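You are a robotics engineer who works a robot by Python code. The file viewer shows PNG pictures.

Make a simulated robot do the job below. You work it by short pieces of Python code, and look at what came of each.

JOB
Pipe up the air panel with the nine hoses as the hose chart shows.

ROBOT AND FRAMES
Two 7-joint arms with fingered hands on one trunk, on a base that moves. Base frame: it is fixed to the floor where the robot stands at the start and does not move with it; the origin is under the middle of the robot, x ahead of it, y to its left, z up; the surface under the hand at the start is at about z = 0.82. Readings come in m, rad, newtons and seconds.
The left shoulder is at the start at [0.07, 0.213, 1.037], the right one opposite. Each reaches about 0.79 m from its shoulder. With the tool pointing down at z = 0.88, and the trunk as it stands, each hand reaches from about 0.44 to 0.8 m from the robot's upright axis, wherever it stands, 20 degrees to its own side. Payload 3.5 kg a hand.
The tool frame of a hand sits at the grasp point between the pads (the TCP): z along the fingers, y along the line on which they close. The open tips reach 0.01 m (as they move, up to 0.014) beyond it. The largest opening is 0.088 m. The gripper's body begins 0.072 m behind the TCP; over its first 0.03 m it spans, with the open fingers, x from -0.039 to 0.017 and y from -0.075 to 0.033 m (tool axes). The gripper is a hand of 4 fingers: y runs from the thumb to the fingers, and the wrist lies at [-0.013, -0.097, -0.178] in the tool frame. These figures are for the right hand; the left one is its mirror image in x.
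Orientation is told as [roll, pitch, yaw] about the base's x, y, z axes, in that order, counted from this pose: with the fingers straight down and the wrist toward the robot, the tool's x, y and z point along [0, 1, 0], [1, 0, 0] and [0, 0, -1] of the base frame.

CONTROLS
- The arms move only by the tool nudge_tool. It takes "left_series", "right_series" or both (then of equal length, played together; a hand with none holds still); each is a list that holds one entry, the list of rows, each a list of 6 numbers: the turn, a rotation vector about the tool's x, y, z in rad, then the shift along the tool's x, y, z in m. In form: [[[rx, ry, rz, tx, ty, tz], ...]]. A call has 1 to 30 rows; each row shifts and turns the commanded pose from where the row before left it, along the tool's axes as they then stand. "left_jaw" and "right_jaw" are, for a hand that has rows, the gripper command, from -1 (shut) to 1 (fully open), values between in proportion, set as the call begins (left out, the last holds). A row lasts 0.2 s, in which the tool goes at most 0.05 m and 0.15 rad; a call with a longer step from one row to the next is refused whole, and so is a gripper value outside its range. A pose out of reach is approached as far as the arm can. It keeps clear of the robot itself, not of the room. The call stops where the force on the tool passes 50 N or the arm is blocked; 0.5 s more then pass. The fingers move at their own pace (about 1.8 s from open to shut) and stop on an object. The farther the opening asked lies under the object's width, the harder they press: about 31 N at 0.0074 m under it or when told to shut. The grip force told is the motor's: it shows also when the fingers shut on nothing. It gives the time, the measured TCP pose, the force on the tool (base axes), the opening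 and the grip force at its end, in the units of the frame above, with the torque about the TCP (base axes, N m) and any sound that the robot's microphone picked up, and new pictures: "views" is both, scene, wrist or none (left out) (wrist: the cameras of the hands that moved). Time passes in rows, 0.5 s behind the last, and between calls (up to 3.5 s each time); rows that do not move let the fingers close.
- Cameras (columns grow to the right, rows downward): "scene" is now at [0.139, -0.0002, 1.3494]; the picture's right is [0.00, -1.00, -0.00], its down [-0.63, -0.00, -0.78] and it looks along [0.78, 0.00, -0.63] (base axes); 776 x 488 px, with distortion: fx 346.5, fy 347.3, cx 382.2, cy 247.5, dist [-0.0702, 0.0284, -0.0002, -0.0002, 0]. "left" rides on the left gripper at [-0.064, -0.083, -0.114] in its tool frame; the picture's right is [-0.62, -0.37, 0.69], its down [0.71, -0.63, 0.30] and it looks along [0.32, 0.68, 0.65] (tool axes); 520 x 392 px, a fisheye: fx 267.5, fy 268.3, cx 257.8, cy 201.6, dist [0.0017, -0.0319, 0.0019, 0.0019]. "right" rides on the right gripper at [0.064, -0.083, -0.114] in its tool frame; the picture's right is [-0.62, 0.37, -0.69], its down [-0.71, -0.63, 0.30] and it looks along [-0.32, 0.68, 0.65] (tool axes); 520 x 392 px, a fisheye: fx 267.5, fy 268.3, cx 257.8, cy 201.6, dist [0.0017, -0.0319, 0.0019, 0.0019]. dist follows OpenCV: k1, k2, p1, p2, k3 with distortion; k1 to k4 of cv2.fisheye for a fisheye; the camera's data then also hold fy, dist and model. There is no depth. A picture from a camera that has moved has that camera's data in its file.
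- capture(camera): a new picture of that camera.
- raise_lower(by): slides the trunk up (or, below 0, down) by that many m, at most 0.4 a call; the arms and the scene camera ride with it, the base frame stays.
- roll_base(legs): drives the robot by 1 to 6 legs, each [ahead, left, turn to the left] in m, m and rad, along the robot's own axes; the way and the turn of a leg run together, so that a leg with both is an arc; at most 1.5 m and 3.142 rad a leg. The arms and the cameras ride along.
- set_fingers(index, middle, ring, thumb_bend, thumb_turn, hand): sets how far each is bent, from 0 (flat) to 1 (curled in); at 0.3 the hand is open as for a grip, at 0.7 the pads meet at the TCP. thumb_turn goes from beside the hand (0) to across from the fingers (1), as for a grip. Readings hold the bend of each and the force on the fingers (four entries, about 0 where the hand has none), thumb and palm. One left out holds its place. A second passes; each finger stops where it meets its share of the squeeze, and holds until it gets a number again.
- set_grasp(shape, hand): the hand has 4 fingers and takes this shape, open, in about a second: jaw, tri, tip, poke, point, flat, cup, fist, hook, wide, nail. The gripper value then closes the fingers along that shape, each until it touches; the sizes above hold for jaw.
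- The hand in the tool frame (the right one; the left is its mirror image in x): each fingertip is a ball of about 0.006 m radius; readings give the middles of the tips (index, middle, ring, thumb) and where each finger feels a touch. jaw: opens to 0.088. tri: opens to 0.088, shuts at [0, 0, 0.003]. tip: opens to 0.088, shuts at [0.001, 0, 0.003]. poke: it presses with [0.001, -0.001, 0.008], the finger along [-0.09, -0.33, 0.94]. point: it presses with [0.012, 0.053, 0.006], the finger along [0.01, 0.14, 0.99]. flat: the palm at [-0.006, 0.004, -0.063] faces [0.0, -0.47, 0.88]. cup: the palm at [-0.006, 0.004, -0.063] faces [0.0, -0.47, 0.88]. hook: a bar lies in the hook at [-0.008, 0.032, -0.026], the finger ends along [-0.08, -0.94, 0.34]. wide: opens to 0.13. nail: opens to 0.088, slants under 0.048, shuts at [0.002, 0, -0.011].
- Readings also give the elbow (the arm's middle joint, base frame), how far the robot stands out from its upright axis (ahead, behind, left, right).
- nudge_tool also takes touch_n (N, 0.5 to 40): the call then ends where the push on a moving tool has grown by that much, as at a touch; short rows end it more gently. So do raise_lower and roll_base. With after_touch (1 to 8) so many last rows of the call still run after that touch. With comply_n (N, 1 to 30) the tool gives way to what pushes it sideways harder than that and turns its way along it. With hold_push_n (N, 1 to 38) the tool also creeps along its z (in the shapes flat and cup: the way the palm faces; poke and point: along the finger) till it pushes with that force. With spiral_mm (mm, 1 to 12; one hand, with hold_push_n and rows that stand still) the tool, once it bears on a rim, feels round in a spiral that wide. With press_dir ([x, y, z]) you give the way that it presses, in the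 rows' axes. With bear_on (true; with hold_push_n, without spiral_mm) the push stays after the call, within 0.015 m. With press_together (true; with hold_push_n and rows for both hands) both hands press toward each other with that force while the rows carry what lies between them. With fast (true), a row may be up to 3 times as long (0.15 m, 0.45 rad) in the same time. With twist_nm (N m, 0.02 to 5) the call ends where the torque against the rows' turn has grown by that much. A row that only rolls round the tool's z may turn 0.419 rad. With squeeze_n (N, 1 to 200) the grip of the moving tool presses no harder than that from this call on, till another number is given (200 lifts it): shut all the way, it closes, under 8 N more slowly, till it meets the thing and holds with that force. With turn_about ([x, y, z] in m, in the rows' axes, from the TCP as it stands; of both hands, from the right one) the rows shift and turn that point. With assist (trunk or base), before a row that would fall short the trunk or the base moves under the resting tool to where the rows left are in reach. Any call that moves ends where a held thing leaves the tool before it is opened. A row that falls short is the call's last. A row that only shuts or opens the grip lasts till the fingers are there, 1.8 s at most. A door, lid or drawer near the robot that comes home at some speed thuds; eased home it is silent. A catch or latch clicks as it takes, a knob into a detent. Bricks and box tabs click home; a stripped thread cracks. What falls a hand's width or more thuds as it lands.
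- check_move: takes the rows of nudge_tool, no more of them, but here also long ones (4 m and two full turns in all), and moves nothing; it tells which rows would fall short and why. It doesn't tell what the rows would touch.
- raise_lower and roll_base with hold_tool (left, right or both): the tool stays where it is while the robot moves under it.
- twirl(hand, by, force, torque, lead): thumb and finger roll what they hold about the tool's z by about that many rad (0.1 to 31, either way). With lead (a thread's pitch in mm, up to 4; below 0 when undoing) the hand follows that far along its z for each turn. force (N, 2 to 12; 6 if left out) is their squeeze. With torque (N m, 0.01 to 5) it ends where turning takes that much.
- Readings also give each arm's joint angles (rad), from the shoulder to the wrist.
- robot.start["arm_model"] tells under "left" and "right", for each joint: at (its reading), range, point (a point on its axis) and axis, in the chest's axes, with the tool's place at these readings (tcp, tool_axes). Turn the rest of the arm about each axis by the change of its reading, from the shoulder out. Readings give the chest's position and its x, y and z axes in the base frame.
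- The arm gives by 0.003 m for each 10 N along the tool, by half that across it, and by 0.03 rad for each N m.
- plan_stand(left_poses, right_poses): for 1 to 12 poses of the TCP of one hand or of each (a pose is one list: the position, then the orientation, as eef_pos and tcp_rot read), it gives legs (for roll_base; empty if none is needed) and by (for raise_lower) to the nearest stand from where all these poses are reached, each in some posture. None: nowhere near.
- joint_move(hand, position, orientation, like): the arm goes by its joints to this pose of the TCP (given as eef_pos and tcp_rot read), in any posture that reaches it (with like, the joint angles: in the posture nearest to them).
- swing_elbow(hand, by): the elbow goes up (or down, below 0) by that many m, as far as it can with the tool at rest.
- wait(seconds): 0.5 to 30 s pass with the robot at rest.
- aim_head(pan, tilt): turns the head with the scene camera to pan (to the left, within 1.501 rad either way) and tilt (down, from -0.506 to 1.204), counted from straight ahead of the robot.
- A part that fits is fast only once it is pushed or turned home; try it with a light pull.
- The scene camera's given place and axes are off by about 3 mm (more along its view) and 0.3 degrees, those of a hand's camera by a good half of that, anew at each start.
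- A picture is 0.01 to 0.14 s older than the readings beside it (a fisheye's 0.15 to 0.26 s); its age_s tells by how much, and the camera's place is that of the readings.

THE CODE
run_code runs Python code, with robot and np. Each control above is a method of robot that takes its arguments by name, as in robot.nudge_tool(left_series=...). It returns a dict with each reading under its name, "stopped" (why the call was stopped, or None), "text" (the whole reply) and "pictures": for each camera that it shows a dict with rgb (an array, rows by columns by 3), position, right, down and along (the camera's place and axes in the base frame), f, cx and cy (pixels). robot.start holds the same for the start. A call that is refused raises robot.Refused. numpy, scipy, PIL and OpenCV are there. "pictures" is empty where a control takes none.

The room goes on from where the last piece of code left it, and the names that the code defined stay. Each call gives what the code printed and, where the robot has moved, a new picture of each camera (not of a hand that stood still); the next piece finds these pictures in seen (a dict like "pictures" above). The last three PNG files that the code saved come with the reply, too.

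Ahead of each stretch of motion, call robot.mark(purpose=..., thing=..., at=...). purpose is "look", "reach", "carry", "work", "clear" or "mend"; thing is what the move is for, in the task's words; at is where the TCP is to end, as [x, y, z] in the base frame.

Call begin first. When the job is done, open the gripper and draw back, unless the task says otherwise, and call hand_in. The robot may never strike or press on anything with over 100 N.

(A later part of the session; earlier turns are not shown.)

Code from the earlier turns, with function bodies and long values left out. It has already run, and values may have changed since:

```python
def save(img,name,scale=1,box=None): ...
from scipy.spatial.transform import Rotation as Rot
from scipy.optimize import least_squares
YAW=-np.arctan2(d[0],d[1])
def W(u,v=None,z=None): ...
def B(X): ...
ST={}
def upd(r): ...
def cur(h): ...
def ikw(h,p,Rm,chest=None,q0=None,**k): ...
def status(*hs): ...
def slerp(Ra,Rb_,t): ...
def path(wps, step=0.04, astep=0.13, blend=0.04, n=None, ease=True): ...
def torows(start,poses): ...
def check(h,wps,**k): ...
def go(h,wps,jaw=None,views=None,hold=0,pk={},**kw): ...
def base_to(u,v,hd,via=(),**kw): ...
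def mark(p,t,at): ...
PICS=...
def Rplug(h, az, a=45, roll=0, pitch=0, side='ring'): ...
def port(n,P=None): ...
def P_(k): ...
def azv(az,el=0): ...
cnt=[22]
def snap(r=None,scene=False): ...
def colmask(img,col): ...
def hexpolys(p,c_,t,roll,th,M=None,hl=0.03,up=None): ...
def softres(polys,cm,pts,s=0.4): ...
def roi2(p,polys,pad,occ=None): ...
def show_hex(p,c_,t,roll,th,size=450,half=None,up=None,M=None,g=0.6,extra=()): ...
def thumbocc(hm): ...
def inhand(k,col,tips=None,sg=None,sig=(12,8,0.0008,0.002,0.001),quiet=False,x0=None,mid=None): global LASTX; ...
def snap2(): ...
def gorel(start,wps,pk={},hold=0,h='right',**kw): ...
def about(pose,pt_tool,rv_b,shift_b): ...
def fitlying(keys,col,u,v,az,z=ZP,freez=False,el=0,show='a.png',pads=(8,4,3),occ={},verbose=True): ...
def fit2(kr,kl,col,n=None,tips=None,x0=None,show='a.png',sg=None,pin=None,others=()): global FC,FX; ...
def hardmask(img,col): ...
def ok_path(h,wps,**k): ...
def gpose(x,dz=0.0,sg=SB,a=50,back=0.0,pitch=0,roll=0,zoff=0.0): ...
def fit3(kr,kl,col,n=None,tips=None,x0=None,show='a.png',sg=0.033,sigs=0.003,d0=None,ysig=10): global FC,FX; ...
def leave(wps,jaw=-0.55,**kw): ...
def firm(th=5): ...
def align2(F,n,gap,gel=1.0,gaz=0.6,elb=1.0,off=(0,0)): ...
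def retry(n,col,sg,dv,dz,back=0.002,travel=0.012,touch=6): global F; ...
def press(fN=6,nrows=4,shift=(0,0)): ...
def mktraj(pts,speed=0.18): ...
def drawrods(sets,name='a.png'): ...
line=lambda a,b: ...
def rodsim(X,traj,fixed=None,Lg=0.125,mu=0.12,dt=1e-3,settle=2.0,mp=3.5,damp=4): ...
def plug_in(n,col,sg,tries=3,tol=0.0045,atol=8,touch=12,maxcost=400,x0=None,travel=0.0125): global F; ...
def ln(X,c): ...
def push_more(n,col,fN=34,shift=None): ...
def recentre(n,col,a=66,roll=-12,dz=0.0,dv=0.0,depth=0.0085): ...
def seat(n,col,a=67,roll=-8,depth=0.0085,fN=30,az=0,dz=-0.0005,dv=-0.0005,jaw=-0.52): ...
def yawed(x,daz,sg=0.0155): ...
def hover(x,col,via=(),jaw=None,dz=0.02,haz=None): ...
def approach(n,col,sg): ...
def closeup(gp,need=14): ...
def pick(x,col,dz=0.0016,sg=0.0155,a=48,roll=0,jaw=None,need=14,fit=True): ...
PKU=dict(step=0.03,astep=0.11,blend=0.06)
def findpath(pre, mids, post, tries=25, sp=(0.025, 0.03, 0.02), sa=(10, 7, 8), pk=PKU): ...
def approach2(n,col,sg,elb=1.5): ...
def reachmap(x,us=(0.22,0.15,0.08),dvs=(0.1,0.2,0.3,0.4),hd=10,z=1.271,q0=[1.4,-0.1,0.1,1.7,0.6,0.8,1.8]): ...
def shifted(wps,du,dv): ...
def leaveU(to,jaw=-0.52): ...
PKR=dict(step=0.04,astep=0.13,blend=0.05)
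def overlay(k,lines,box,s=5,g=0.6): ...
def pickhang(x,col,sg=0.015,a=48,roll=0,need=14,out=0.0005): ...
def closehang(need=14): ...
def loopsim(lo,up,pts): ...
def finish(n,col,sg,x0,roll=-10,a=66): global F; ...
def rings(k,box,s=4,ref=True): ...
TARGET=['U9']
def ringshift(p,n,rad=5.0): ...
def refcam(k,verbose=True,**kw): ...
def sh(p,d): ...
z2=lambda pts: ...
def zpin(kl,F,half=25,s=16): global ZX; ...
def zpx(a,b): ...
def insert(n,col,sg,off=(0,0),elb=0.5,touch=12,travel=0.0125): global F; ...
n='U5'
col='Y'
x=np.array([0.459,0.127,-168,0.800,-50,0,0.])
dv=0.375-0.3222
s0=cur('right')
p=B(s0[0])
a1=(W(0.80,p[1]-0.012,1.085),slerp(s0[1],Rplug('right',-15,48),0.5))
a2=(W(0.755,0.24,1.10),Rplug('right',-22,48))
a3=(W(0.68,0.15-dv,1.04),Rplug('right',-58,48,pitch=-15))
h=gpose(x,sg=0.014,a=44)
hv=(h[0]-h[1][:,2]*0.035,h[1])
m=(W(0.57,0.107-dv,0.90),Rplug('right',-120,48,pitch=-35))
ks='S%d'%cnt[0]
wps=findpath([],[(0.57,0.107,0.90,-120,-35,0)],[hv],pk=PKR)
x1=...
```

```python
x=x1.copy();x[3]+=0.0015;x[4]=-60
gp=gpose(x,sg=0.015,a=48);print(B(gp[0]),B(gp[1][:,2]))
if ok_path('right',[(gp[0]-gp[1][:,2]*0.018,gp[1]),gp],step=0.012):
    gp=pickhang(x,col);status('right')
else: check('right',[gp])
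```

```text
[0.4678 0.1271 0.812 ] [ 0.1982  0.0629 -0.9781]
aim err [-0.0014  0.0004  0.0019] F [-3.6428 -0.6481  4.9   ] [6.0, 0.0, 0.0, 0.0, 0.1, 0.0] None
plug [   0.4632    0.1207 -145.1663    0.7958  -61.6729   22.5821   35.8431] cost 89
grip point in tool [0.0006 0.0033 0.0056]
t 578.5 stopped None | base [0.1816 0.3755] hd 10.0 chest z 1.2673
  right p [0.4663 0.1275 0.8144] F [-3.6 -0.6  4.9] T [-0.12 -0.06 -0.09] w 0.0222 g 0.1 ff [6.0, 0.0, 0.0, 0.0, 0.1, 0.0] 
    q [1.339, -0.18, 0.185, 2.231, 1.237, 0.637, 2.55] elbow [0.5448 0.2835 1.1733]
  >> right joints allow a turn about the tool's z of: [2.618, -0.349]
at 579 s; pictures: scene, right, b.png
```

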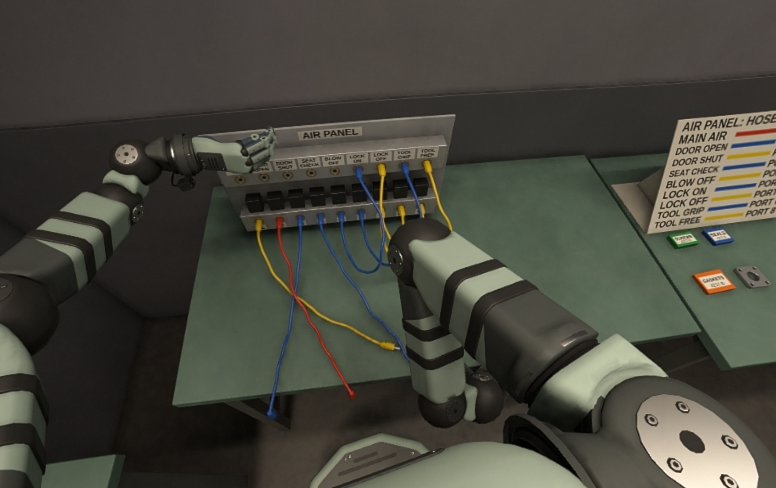

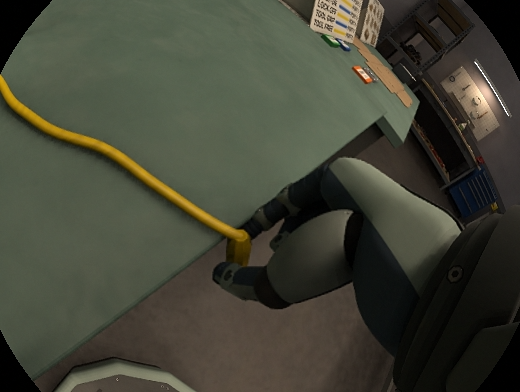

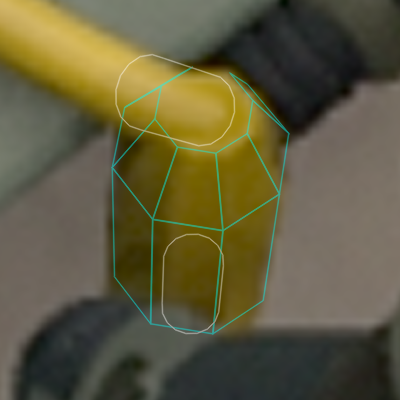

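```python
s0=cur('right')
w=about(s0,np.array([0,0,0.003]),np.array([0,0,-10.]),np.array([-0.0012,0,0]))
print(B(w[0]-s0[0]),B(w[1][:,1]),B(s0[1][:,1]))
r=upd(robot.nudge_tool(right_series=[torows(s0,path([s0,w],n=2,ease=False))+[[0.]*6]*2]));status('right')
k=snap();x1=fitlying([k],col,*x[:3],z=x[3],el=x[4],occ={k:thumbocc(hardmask(PICS[k]['rgb'],col))},show='b.png',pads=(5,3))
tp,tR=cur('right');print('grip point in tool',np.round(tR.T@(W(np.array([x1[0],x1[1],x1[3]])-azv(x1[2],x1[4])*0.015)-tp),4))
```

```text
[-0.0012  0.0001  0.    ] [ 0.128  -0.9918 -0.001 ] [ 0.2983 -0.9545 -0.001 ]
t 579.6 stopped None | base [0.1817 0.3755] hd 10.1 chest z 1.2654
  right p [0.4674 0.1284 0.8116] F [0.8 0.6 0.1] T [0.   0.04 0.02] w 0.0219 g 0.1 ff [0.1, 0.0, 0.0, 0.1, 0.0, 0.1] 
    q [1.395, -0.124, 0.248, 2.201, 1.171, 0.518, 2.534] elbow [0.5543 0.2688 1.1872]
  >> right joints allow a turn about the tool's z of: [2.443, -0.524]
plug [   0.463     0.1231 -156.9163    0.7957  -60.5546 -104.6648   20.6069] cost 893
grip point in tool [0.0013 0.0027 0.0032]
at 580 s; pictures: scene, right, b.png
```

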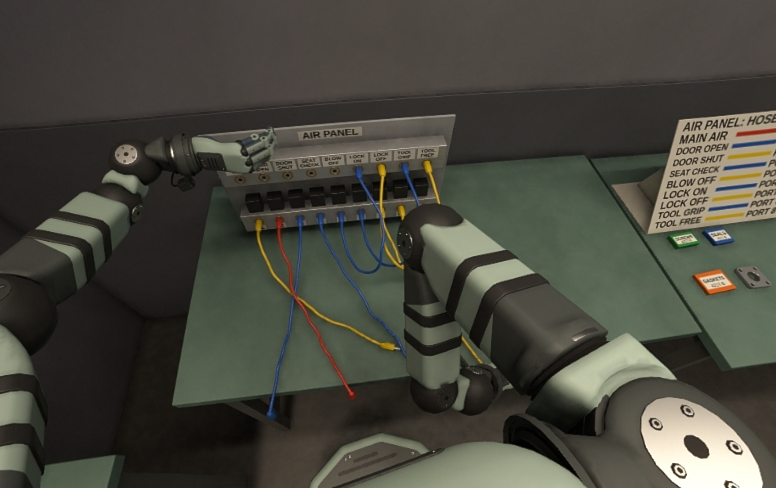

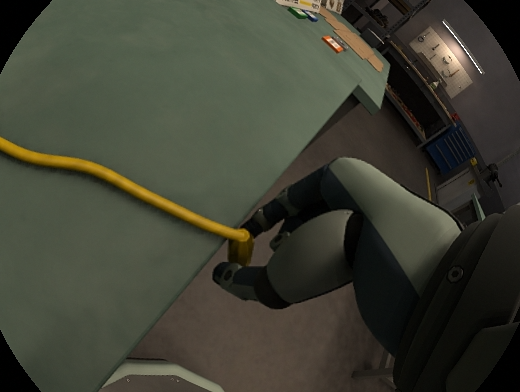

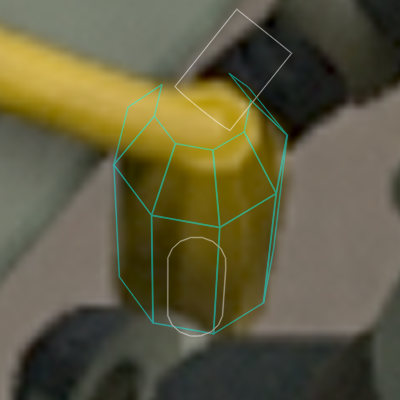

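```python
def fithang(keys,col,x,zr=0.8222,occ={},show='b.png',pads=(6,4,3),hose=None):
    # rear joint (u,v,z), plug az/el, hose az/el (absolute)
    ps=[P_(k) for k in keys];cms=[colmask(p['rgb'],col) for p in ps]
    rj=np.array([x[0],x[1],x[3]])-azv(x[2],x[4])*0.03
    hose=hose or (x[2]+x[5],-20)
    y=np.r_[rj,x[2],x[4],hose];y0=y.copy()
    geo=lambda y:(W(y[:3]+azv(y[3],y[4])*0.03),W(azv(y[3],y[4])),0,W(azv(y[5],y[6])))
    for pad in pads:
        rois=[roi2(p,hexpolys(p,*geo(y),hl=0.010),pad,occ.get(k)) for k,p in zip(keys,ps)];sm=0.4 if pad<5 else pad/6
        f=lambda y:np.concatenate([softres(hexpolys(p,*geo(y)),cm,pts,sm)/0.3 for p,cm,pts in zip(ps,cms,rois)]+[[(y[2]-zr)/0.0004 if zr else 0,(y[3]-y0[3])/8,(y[4]-y0[4])/2,(y[5]-y0[5])/20,(y[6]-y0[6])/10]])
        s=least_squares(f,y,x_scale=[.001,.001,.001,3,3,5,5],max_nfev=30);y=s.x
    if show: save(np.hstack([show_hex(p,*geo(y),size=400) for p in ps]),show)
    fr=y[:3]+azv(y[3],y[4])*0.03
    print('rear',np.round(y,4),'front',np.round(fr,4),'cost %.0f'%s.cost)
    return np.array([fr[0],fr[1],y[3],fr[2],y[4],y[5]-y[3],y[6]-y[4]])
x1=fithang([k],col,x,hose=(-150,-15),occ={k:thumbocc(hardmask(PICS[k]['rgb'],col))})
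print('grip point in tool',np.round(tR.T@(W(np.array([x1[0],x1[1],x1[3]])-azv(x1[2],x1[4])*0.015)-tp),4),'axis',np.round(tR.T@W(azv(x1[2],x1[4])),2))
```

```text
rear [   0.4752    0.1295    0.8217 -150.5861  -62.5782 -136.0952   -7.626 ] front [0.4631 0.1228 0.795 ] cost 80
grip point in tool [0.0007 0.0024 0.0035] axis [-0.6   0.17  0.78]
at 580 s; pictures: b.png
```

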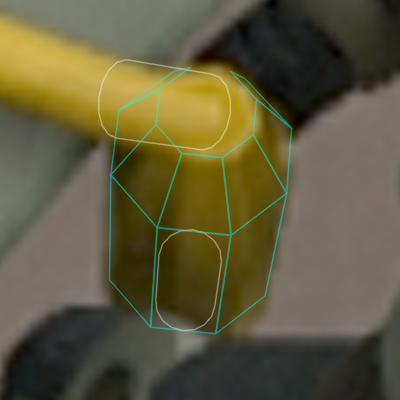

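```python
closehang()
if firm(14):
    mark('carry','free plug of the yellow hose from port 7 to BLOW OFF',W(port(n)+[-0.025,0,0.005]))
    s0=cur('right')
    endp=(W(0.785,port(n)[1]-0.01,1.06),Rplug('right',0,48,pitch=3,roll=-8))
    up=(s0[0]+W(0.0,0,0.045),s0[1])
    wps=findpath([up],[(0.55,0.15,0.91,-120,-25,0),(0.60,0.27,1.0,-62,0,0),(0.70,0.37,1.085,-15,6,-5)],[endp])
    k=snap();ct,tt,im=inhand(k,col,sg=0.016,sig=(12,3,0.0008,0.002,0.003),x0=[5,0,0,0.001,0.016,0,-30,0]);save(im,'a.png')
```

```text
g 20.0 [15.5, 0.0, 0.1, 0.0, 15.8, 0.0]
t 580.7 stopped None | base [0.1817 0.3755] hd 10.1 chest z 1.2654
  right p [0.4672 0.1283 0.8115] F [0.6 0.  0.7] T [ 0.01  0.   -0.01] w 0.0117 g 20.0 ff [15.5, 0.0, 0.1, 0.0, 15.8, 0.0] 
    q [1.393, -0.124, 0.248, 2.201, 1.171, 0.52, 2.534] elbow [0.5551 0.273  1.1876]
  >> right joints allow a turn about the tool's z of: [2.443, -0.524]
[[0.0008, 0.0097, 0.0038], [-0.0071, -0.0035, -0.0422], [-0.0212, -0.0062, -0.0492], [0.0004, -0.0102, 0.0026]] [[0.0007, 0.0069, 0.0027], None, None, [-0.0003, -0.0067, 0.0019]]
try 4 [array([0.533, 0.209, 0.898]), array([0.6  , 0.289, 0.99 ]), array([0.757, 0.396, 1.072])]
R205 pitch 16.5 yaw 4.2 dy 5.3 dw 0.1 s 17.6 roll -13 hose -24 37 cost 122 sd [0.6 1.7] tip [-16.7   7.4  29.6]
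at 581 s; pictures: scene, right, a.png
```

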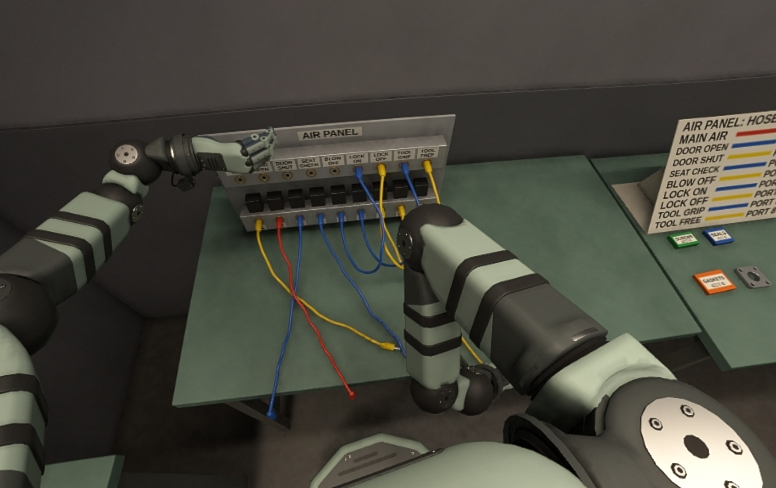

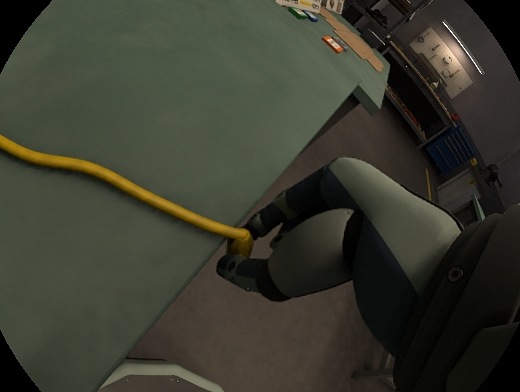

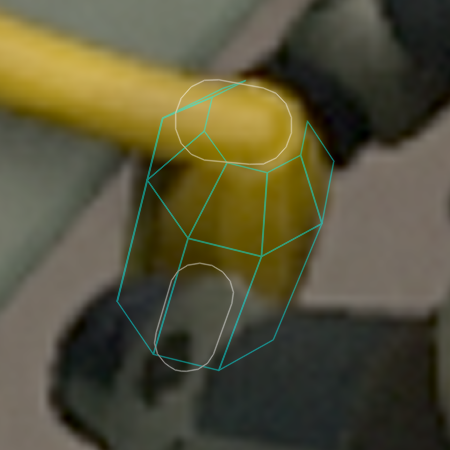

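```python
H0=-25;HS=15
r=go('right',wps,pk=PKU,hold=1);status('right');print(ST['right_fingertips'])
kr,kl=snap2()
F=fit2(kr,kl,col,n,sg=0.016,x0=[8,0,0,0.0005,0.016,0,-25,0,0,0],show='b.png');zpin(kl,F)
```

```text
t 588.6 stopped None | base [0.1817 0.3755] hd 10.1 chest z 1.2689
  right p [0.7824 0.3875 1.0626] F [-0.2  0.8  0.1] T [ 0.03  0.02 -0.01] w 0.01 g 19.8 ff [18.8, 0.0, 0.0, 0.1, 18.7, 0.1] 
    q [2.262, 0.197, 0.326, 1.887, -0.138, 0.414, -1.866] elbow [0.5289 0.1731 1.4314]
  >> right joints allow a turn about the tool's z of: [2.269, -1.222]
[[0.0008, 0.0097, 0.0038], [-0.0074, -0.0023, -0.0488], [-0.021, -0.0036, -0.0555], [0.0004, -0.0102, 0.0026]]
R206 pitch 12.5 yaw -0.3 dy -0.5 dw -1.6 s 10.0 gapL [-0.3 -0. ] cost 380 | tip rel U5 [-56.3 -10.7  31.8] az -1.0 el -1.0
at 589 s; pictures: scene, right, b.png, a.png
```

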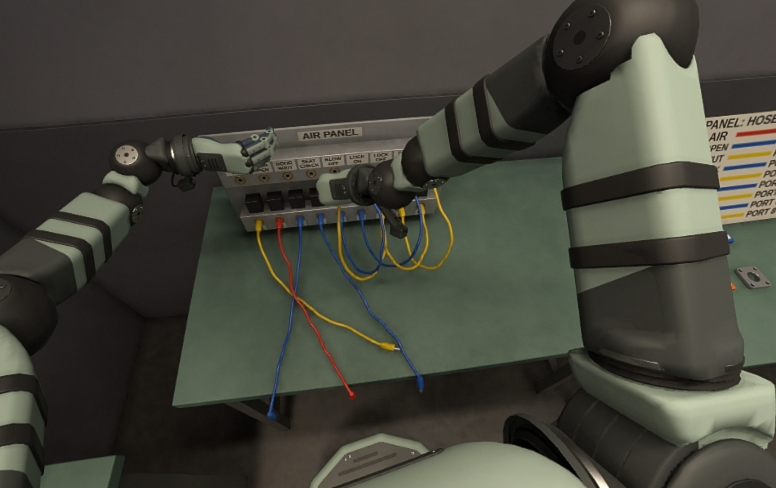

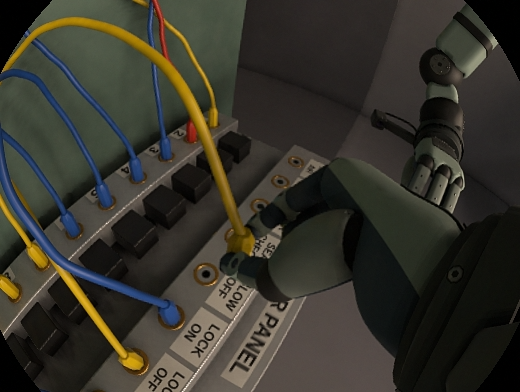

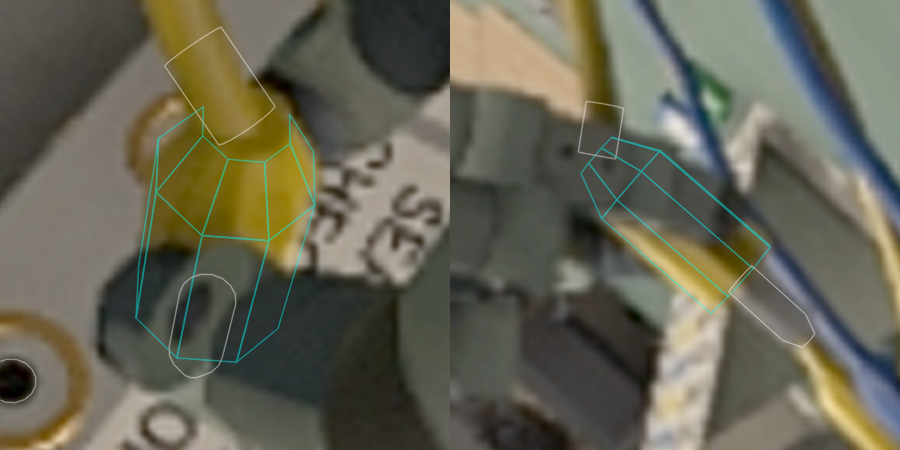

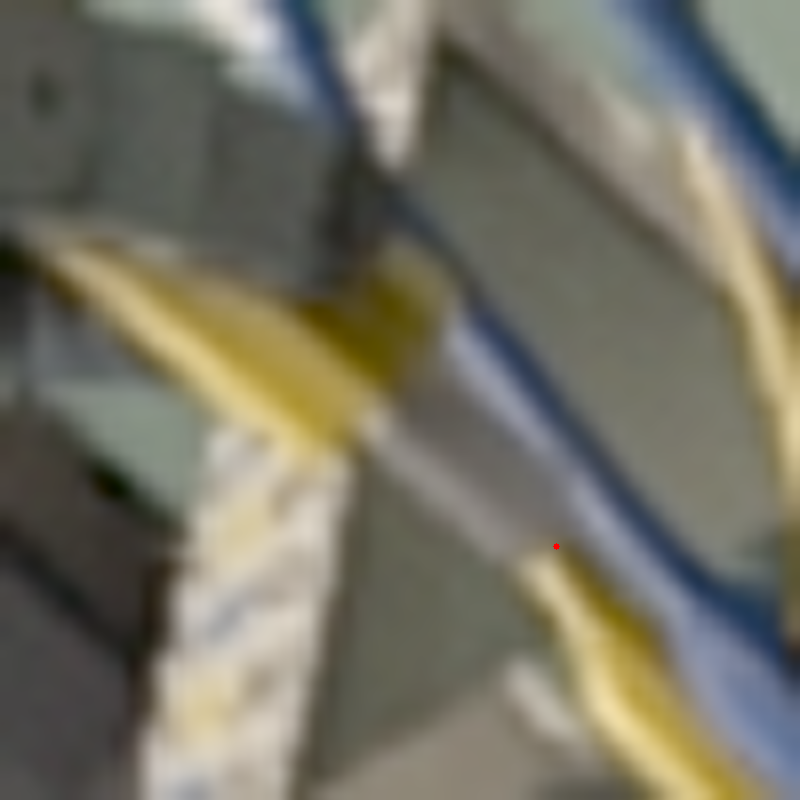

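```python
sg=0.0105
F=fit2(kr,kl,col,n,sg=sg,x0=FX,show=None,pin=zpx(556,540))
mark('carry','yellow hose plug into BLOW OFF',W(port(n)+[-0.018,0,0.003]))
w=align2(F,n,0.0075,elb=0,gaz=0.9,off=(0,0))
r=gorel(F['tool'],[(w[0]+W(-0.018,0,0.004),w[1]),w],pk=dict(step=0.022,blend=0.015),hold=2);status('right')
kr,kl=snap2();F=fit2(kr,kl,col,n,show='b.png',sg=sg,x0=FX);zpin(kl,F)
```

```text
R206 pitch 12.8 yaw -0.2 dy -0.6 dw -1.6 s 9.9 gapL [-0.2  0. ] cost 377 | tip rel U5 [-56.4 -10.8  31.6] az -1.0 el -1.3
t 590.0 stopped None | base [0.1817 0.3755] hd 10.1 chest z 1.2689
  right p [0.8327 0.3989 1.0295] F [-0.7  0.1  0.6] T [-0.01 -0.    0.  ] w 0.01 g 19.7 ff [18.9, 0.0, 0.1, 0.0, 18.9, 0.0] 
    q [2.086, 0.15, 0.311, 1.625, -0.194, 0.337, -1.895] elbow [0.5582 0.1907 1.3898]
  >> right joints allow a turn about the tool's z of: [3.491, -1.222]
R207 pitch 14.2 yaw -0.4 dy 1.1 dw -1.0 s 11.9 gapL [-0.2  0.4] cost 136 | tip rel U5 [-7.6  0.9 -2.4] az -0.2 el -1.6
at 590 s; pictures: scene, right, b.png, a.png
```

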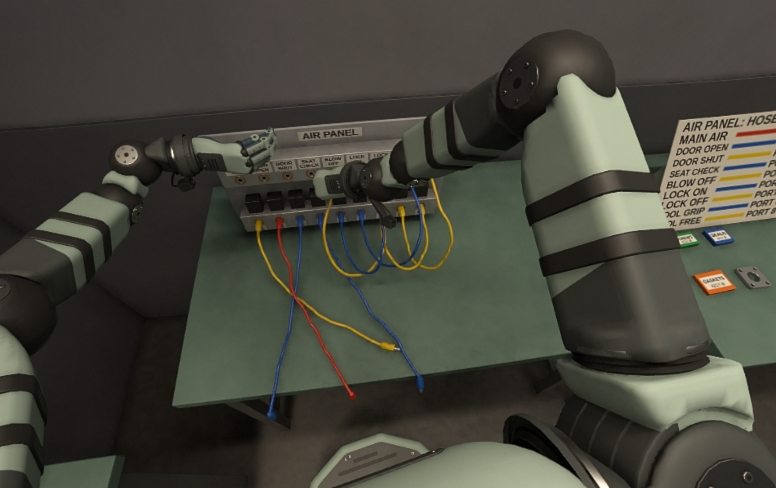

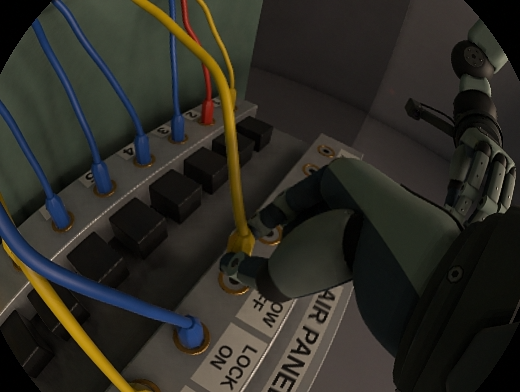

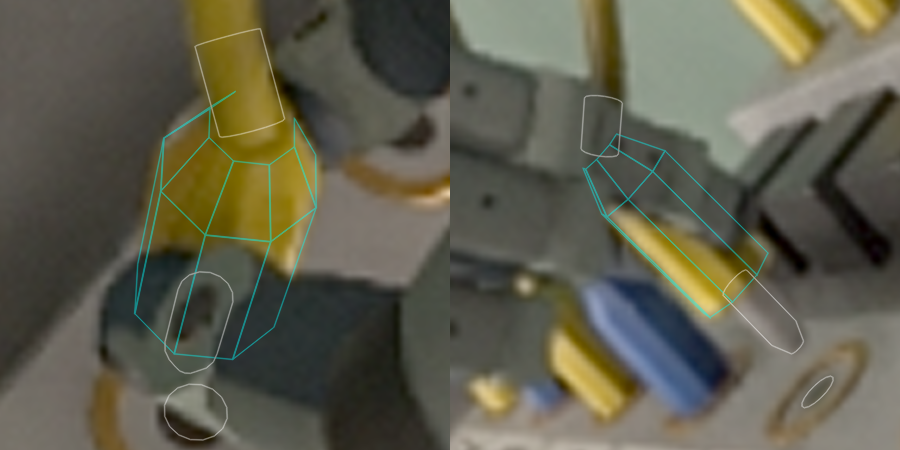

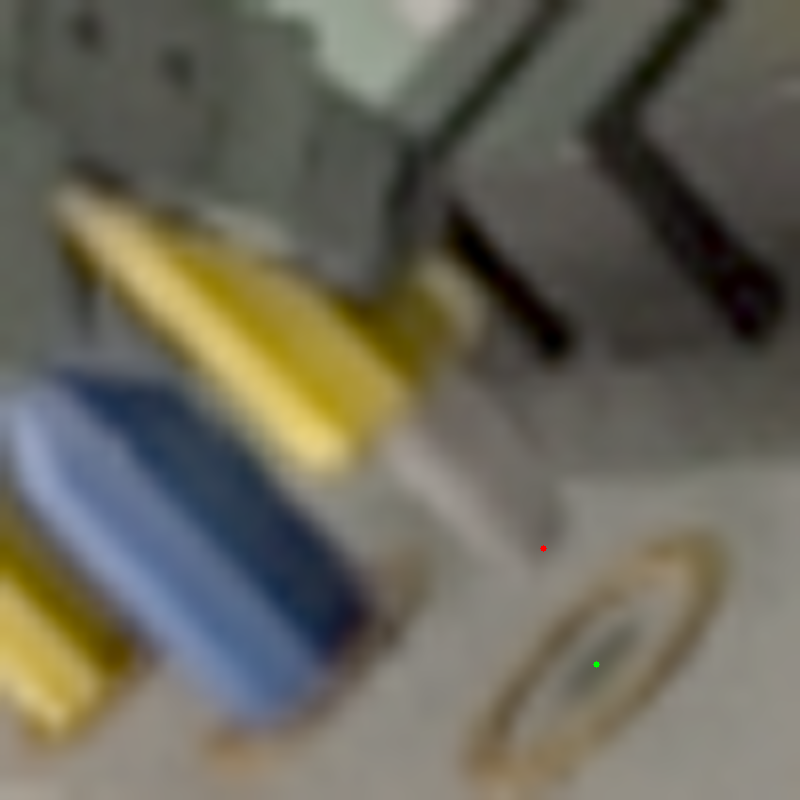

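```python
mark('work','push the yellow hose plug into BLOW OFF',W(port(n)+[-0.018,0,0.003]))
dp=insert(n,col,0.0115,off=(-0.0004,-0.0003),elb=0.0);print(dp)
```

```text
t 591.9 stopped None | base [0.1816 0.3755] hd 10.1 chest z 1.2675
  right p [0.8486 0.3974 1.0315] F [-6.3  0.5 -0.3] T [-0.05  0.01  0.01] w 0.0101 g 20.5 ff [20.1, 0.0, 0.1, 0.0, 19.8, 0.0] 
    q [2.054, 0.145, 0.3, 1.55, -0.215, 0.311, -1.906] elbow [0.5584 0.1925 1.3798]
  >> right joints allow a turn about the tool's z of: [3.316, -1.396]
R208 pitch 13.3 yaw -0.9 dy 0.8 dw -1.3 s 10.7 gapL [-0.3  0.5] cost 160 | tip rel U5 [ 7.6 -0.1 -0.2] az -0.4 el 0.8
L208 U5 depth 7.2 dz 0.8 cost 44
0.007166668925492033
at 592 s; pictures: scene, right, c.png, b.png
```

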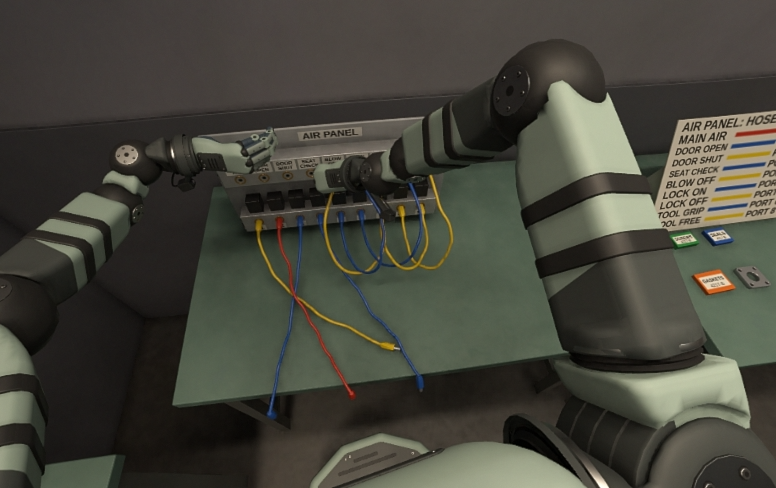

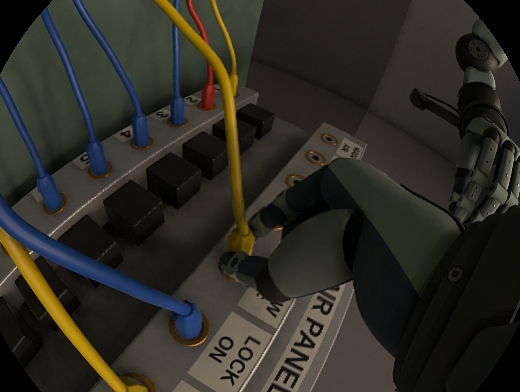

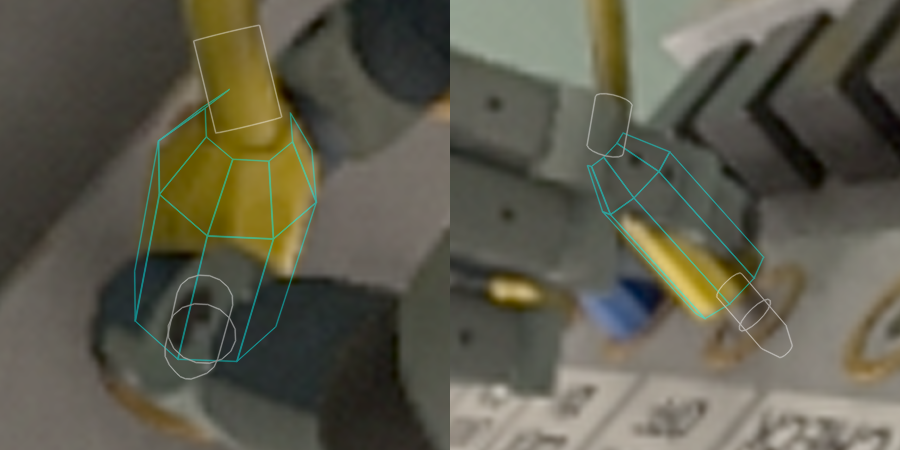

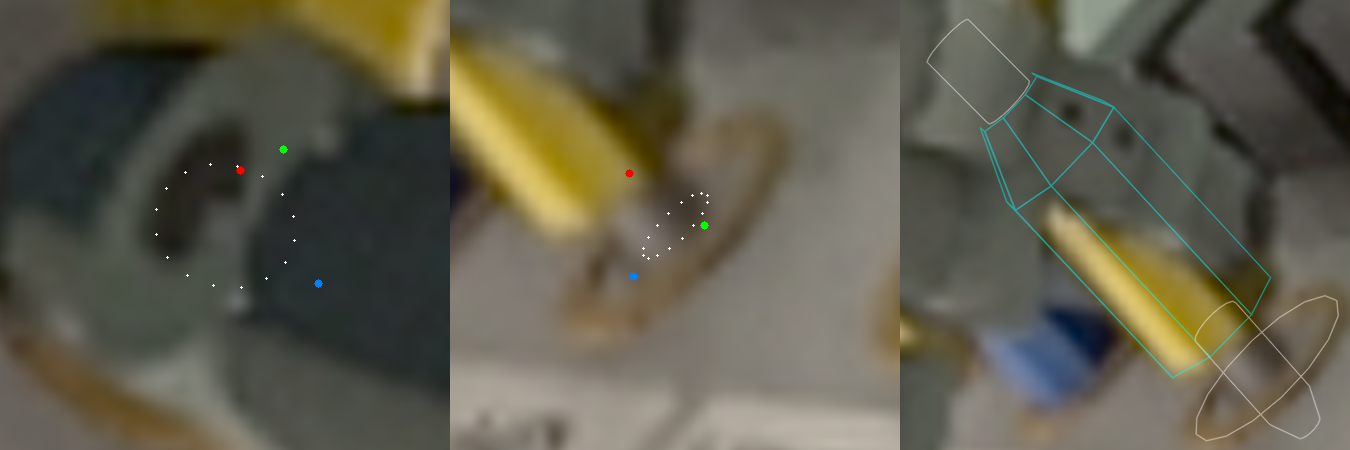

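```python
ok=seat(n,col,roll=-10,a=66);print(ok)
```

```text
regrip err [ 0.0017 -0.0001 -0.0012] None
L209 U5 depth 8.7 dz 0.1 cost 15
w 0.0 [1.9, 0.0, 0.0, 0.0, 1.7, 0.0] [[0.0003, 0.0002, 0.0064], None, None, [-0.0012, -0.006, 0.0069]] err [ 0.0004 -0.001   0.0011] [-2.4704  1.8966  0.1   ]
t 597.0 stopped None | base [0.1814 0.3755] hd 10.1 chest z 1.2659
  right p [0.8353 0.3991 1.0294] F [-27.5  -0.3   2.7] T [-0.02  0.07 -0.1 ] w 0.0 g 5.3 ff [12.0, 0.0, 0.1, 0.0, 14.6, 0.0] 
    q [2.019, 0.119, 0.264, 1.635, -0.309, 0.567, -2.087] elbow [0.5643 0.1985 1.3681]
  >> right joints allow a turn about the tool's z of: [4.887, -1.222]
  >> heard: snap
[ 0.0088  0.0012 -0.0014] [[0.0021, 0.0032, 0.0039], [-0.0071, -0.0032, -0.0426], [-0.0214, -0.0062, -0.0496], [0.0013, -0.0098, 0.0029]]
L210 U5 depth 15.1 dz 0.6 cost 19
True
at 597 s; pictures: scene, right, left, c.png, b.png
```

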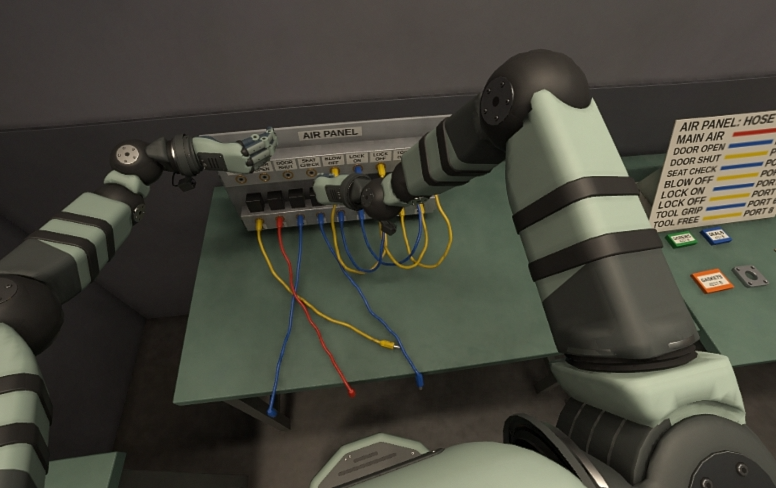

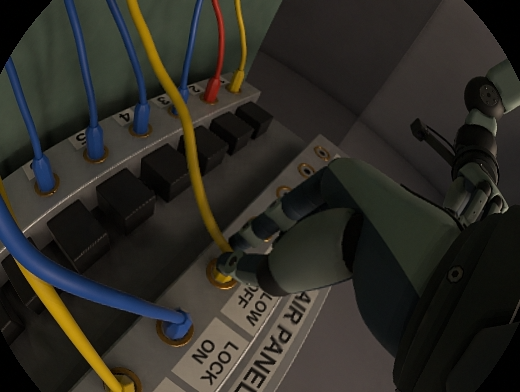

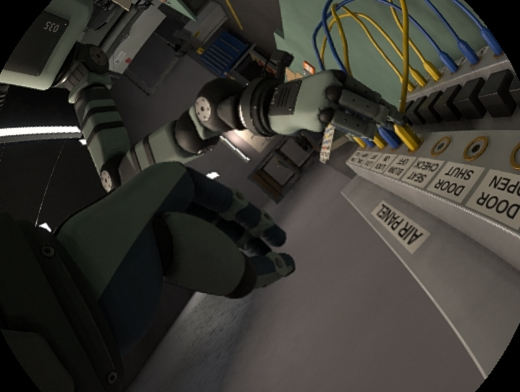

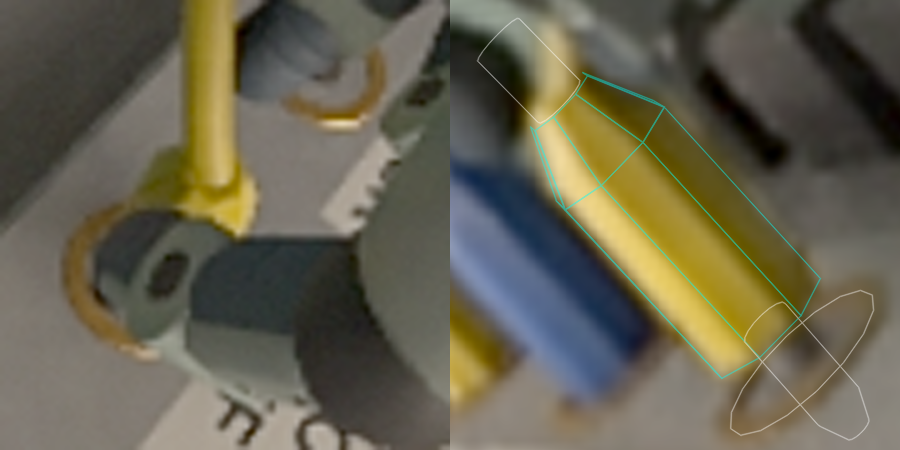

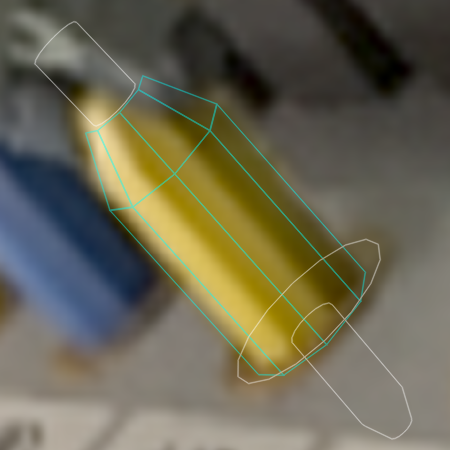

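```python
k=snap(scene=True);ks='S%d'%cnt[0]
print([q for q in PICS if q[0]=='S'][-8:])
keys=['S190','S200','S201',ks]
xR=fitlying(keys,'R',0.458,0.40,-150,z=0.797,el=-60,freez=True,pads=(12,6,3,3),show='a.png');print(np.array(xR[[0,1,3]])-azv(xR[2],xR[4])*0.03)
xB1=fitlying(keys,'B',0.46,0.265,-165,z=0.80,el=-50,freez=True,pads=(12,6,3,3),show='b.png');print(np.array(xB1[[0,1,3]])-azv(xB1[2],xB1[4])*0.03)
xBf=fitlying(keys,'B',0.455,0.565,-180,z=0.775,el=-75,freez=True,pads=(12,6,3,3),show='c.png');print(np.array(xBf[[0,1,3]])-azv(xBf[2],xBf[4])*0.03)
```

```text
['S168', 'S169', 'S178', 'S190', 'S191', 'S200', 'S201', 'S211']
plug [   0.4557    0.4075 -146.9676    0.7997  -57.8285  -10.2285   26.6396] cost 168
[0.4691 0.4162 0.8251]
plug [   0.4579    0.267  -168.4125    0.8026  -49.2243   23.2734   25.7517] cost 48
[0.4771 0.271  0.8253]
plug [   0.4423    0.5734 -189.9205    0.7876  -86.195   -24.4955   51.7612] cost 97
[0.4443 0.573  0.8175]
at 597 s; pictures: a.png, b.png, c.png
```

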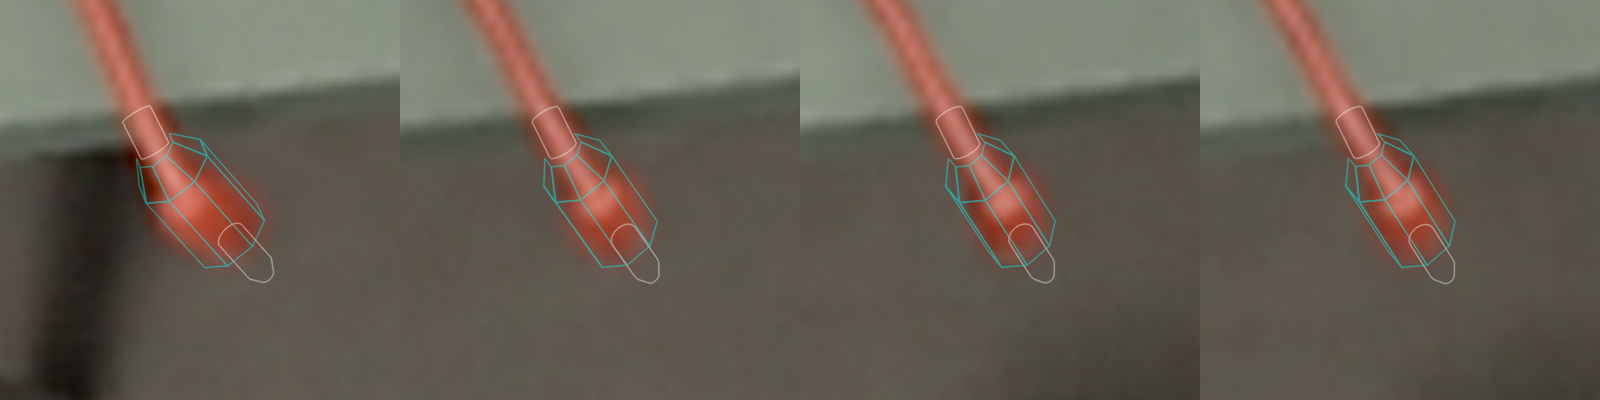

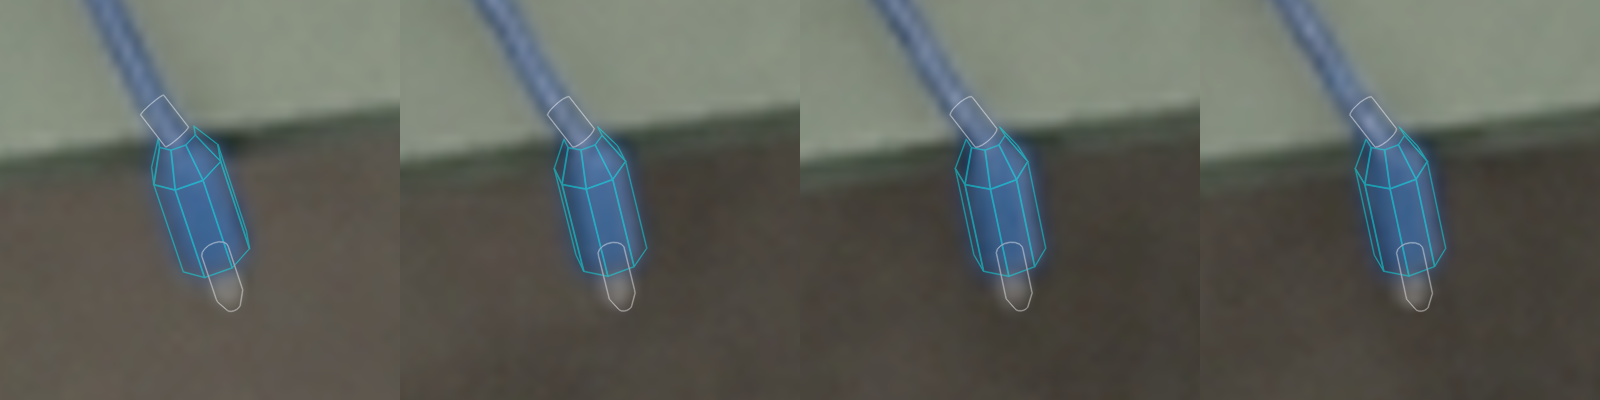

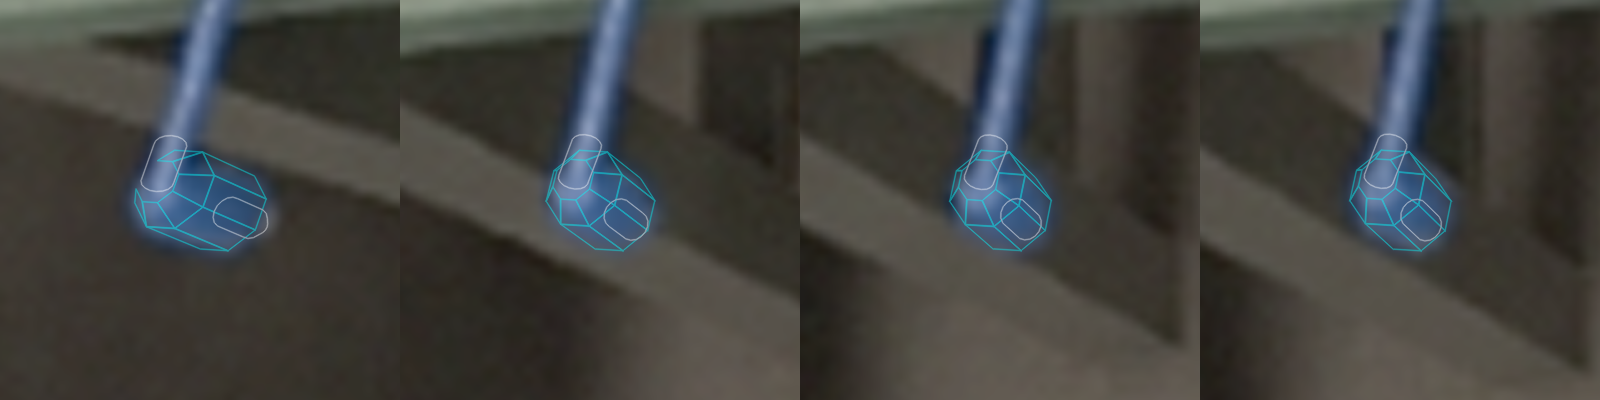

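```python
def vst(pose,st):
    # pose as seen from stand st=(u,v,hd), mapped to the present base
    x_,y_,h_=ST['robot x, y, heading'];Q=Rot.from_euler('z',h_-(YAW+np.radians(st[2]))).as_matrix();o=W(st[0],st[1],0)
    return Q@(pose[0]-o)+np.array([x_,y_,0]),Q@pose[1]
s0=cur('right');p=B(s0[0])
a1=(W(0.80,p[1]-0.012,1.085),slerp(s0[1],Rplug('right',-15,48),0.5))
a2=(W(0.755,p[1]-0.11,1.10),Rplug('right',-22,48))
a3=(W(0.68,0.15,1.04),Rplug('right',-58,48,pitch=-15))
def hang(rear,az,el): 
    fr=np.array(rear)+azv(az,el)*0.03;return np.array([fr[0],fr[1],az,fr[2],el,0,0])
def testhang(x,st,verbose=False,a=48):
    g=gpose(x,sg=0.016,a=a);hv=(g[0]-g[1][:,2]*0.035,g[1])
    g2,hv2=vst(g,st),vst(hv,st);b=B(hv2[0])
    az2=x[2]-(st[2]-10)
    m=(W(0.57,(b[1]+0.15)/2-0.02,0.92),Rplug('right',(az2-58)/2,48,pitch=(x[4]-15)/2))
    wps=[a1,a2,a3,m,hv2,g2]
    rows=torows(s0,path([s0]+wps,n=30))
    t=robot.check_move(right_series=[rows])['text']
    q,e,el=ikw('right',*g2,q0=[1.395,-0.124,0.248,2.201,1.171,0.518,2.534])
    print(st,'az',x[2],'every row' in t,np.round(q,2),np.round(e,3),t[:230].replace('\n',' ') if verbose and 'every row' not in t else '')
for st in [(0.18,0.55,12),(0.14,0.55,12),(0.14,0.55,20)]:
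    for az in(-130,-150,-170):
        testhang(hang((0.467,0.416,0.82),az,-70),st,True)
print([ (j['range']) for j in robot.start['arm_model']['right']['joints']] if 'joints' in robot.start['arm_model']['right'] else robot.start['arm_model']['right'])
```

```text
(0.18, 0.55, 12) az -130.0 False [ 1.25 -0.37  0.18  2.18  1.44  0.89  2.48] 0.029 right hand would fall short: row 25, 26, 27, 28 (row 25: joint 2, 5 at its end (1 is at the shoulder); short by 0.02 m and 0.105 rad; another posture of the arm reaches the last pose; with assist the robot looks for a place from w
(0.18, 0.55, 12) az -150.0 False [ 1.28 -0.37  0.33  2.13  1.44  0.58  2.64] 0.017 right hand would fall short: row 26, 27, 28 (row 26: joint 2, 5 at its end (1 is at the shoulder); short by 0.011 m and 0.052 rad; another posture of the arm reaches the last pose; with assist the robot looks for a place from whic
(0.18, 0.55, 12) az -170.0 True [ 1.29 -0.37  0.45  2.03  1.44  0.31  2.77] 0.0 
(0.14, 0.55, 12) az -130.0 False [ 1.27 -0.37  0.14  2.14  1.44  0.9   2.47] 0.01 right hand would fall short: row 27, 28 (row 27: joint 2, 5 at its end (1 is at the shoulder); short by 0.018 m and 0.105 rad; another posture of the arm reaches the last pose; with assist the robot looks for a place from which th
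(0.14, 0.55, 12) az -150.0 True [ 1.31 -0.37  0.3   2.08  1.43  0.59  2.59] 0.0 
(0.14, 0.55, 12) az -170.0 True [ 1.4  -0.35  0.41  1.99  1.31  0.3   2.62] 0.0 
(0.14, 0.55, 20) az -130.0 False [ 1.2  -0.37  0.06  2.18  1.44  0.86  2.68] 0.014 right hand would fall short: row 26, 27, 28 (row 26: joint 2, 5 at its end (1 is at the shoulder); short by 0.018 m and 0.105 rad; another posture of the arm reaches the last pose; with assist the robot looks for a place from whic
(0.14, 0.55, 20) az -150.0 True [ 1.25 -0.36  0.23  2.14  1.41  0.57  2.78] 0.0 
(0.14, 0.55, 20) az -170.0 True [ 1.36 -0.27  0.38  2.06  1.29  0.32  2.76] 0.0 
{'at': [2.94105, 0.02775, -0.67806, 1.03707, -1.20323, -1.06064, 0.64874], 'range': [[-1.15192, 2.96706], [-0.40143, 2.56563], [-2.56563, 2.56563], [0.03491, 2.51327], [-1.46608, 1.46608], [-2.00713, 2.00713], [-3.00197, 3.00197]], 'point': [[0.0674, -0.1452, 0.0004], [0.0674, -0.2127, 0.0004], [0.0849, -0.2151, 0.0871], [0.1475, -0.239, 0.2847], [0.3084, -0.3532, 0.3896], [0.3698, -0.315, 0.3918], [0.403, -0.315, 0.348]], 'axis': [[0.0, -1.0, 0.0002], [0.9805, 0.0, -0.1967], [0.1967, -0.0276, 0.9801], [0.6192, 0.7785, -0.1023], [0.2174, -0.2952, -0.9303], [0.4815, -0.7967, 0.3654], [0.6044, -0.0001, -0.7967]], 'slides': [False, False, False, False, False, False, False], 'tcp': [0.4672, -0.3024, 0.2143], 'tool_axes': [[-0.0002, 1.0, -0.0002], [1.0, 0.0002, 0.0032], [0.0032, -0.0002, -1.0]]}
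at 597 s; pictures: scene
```

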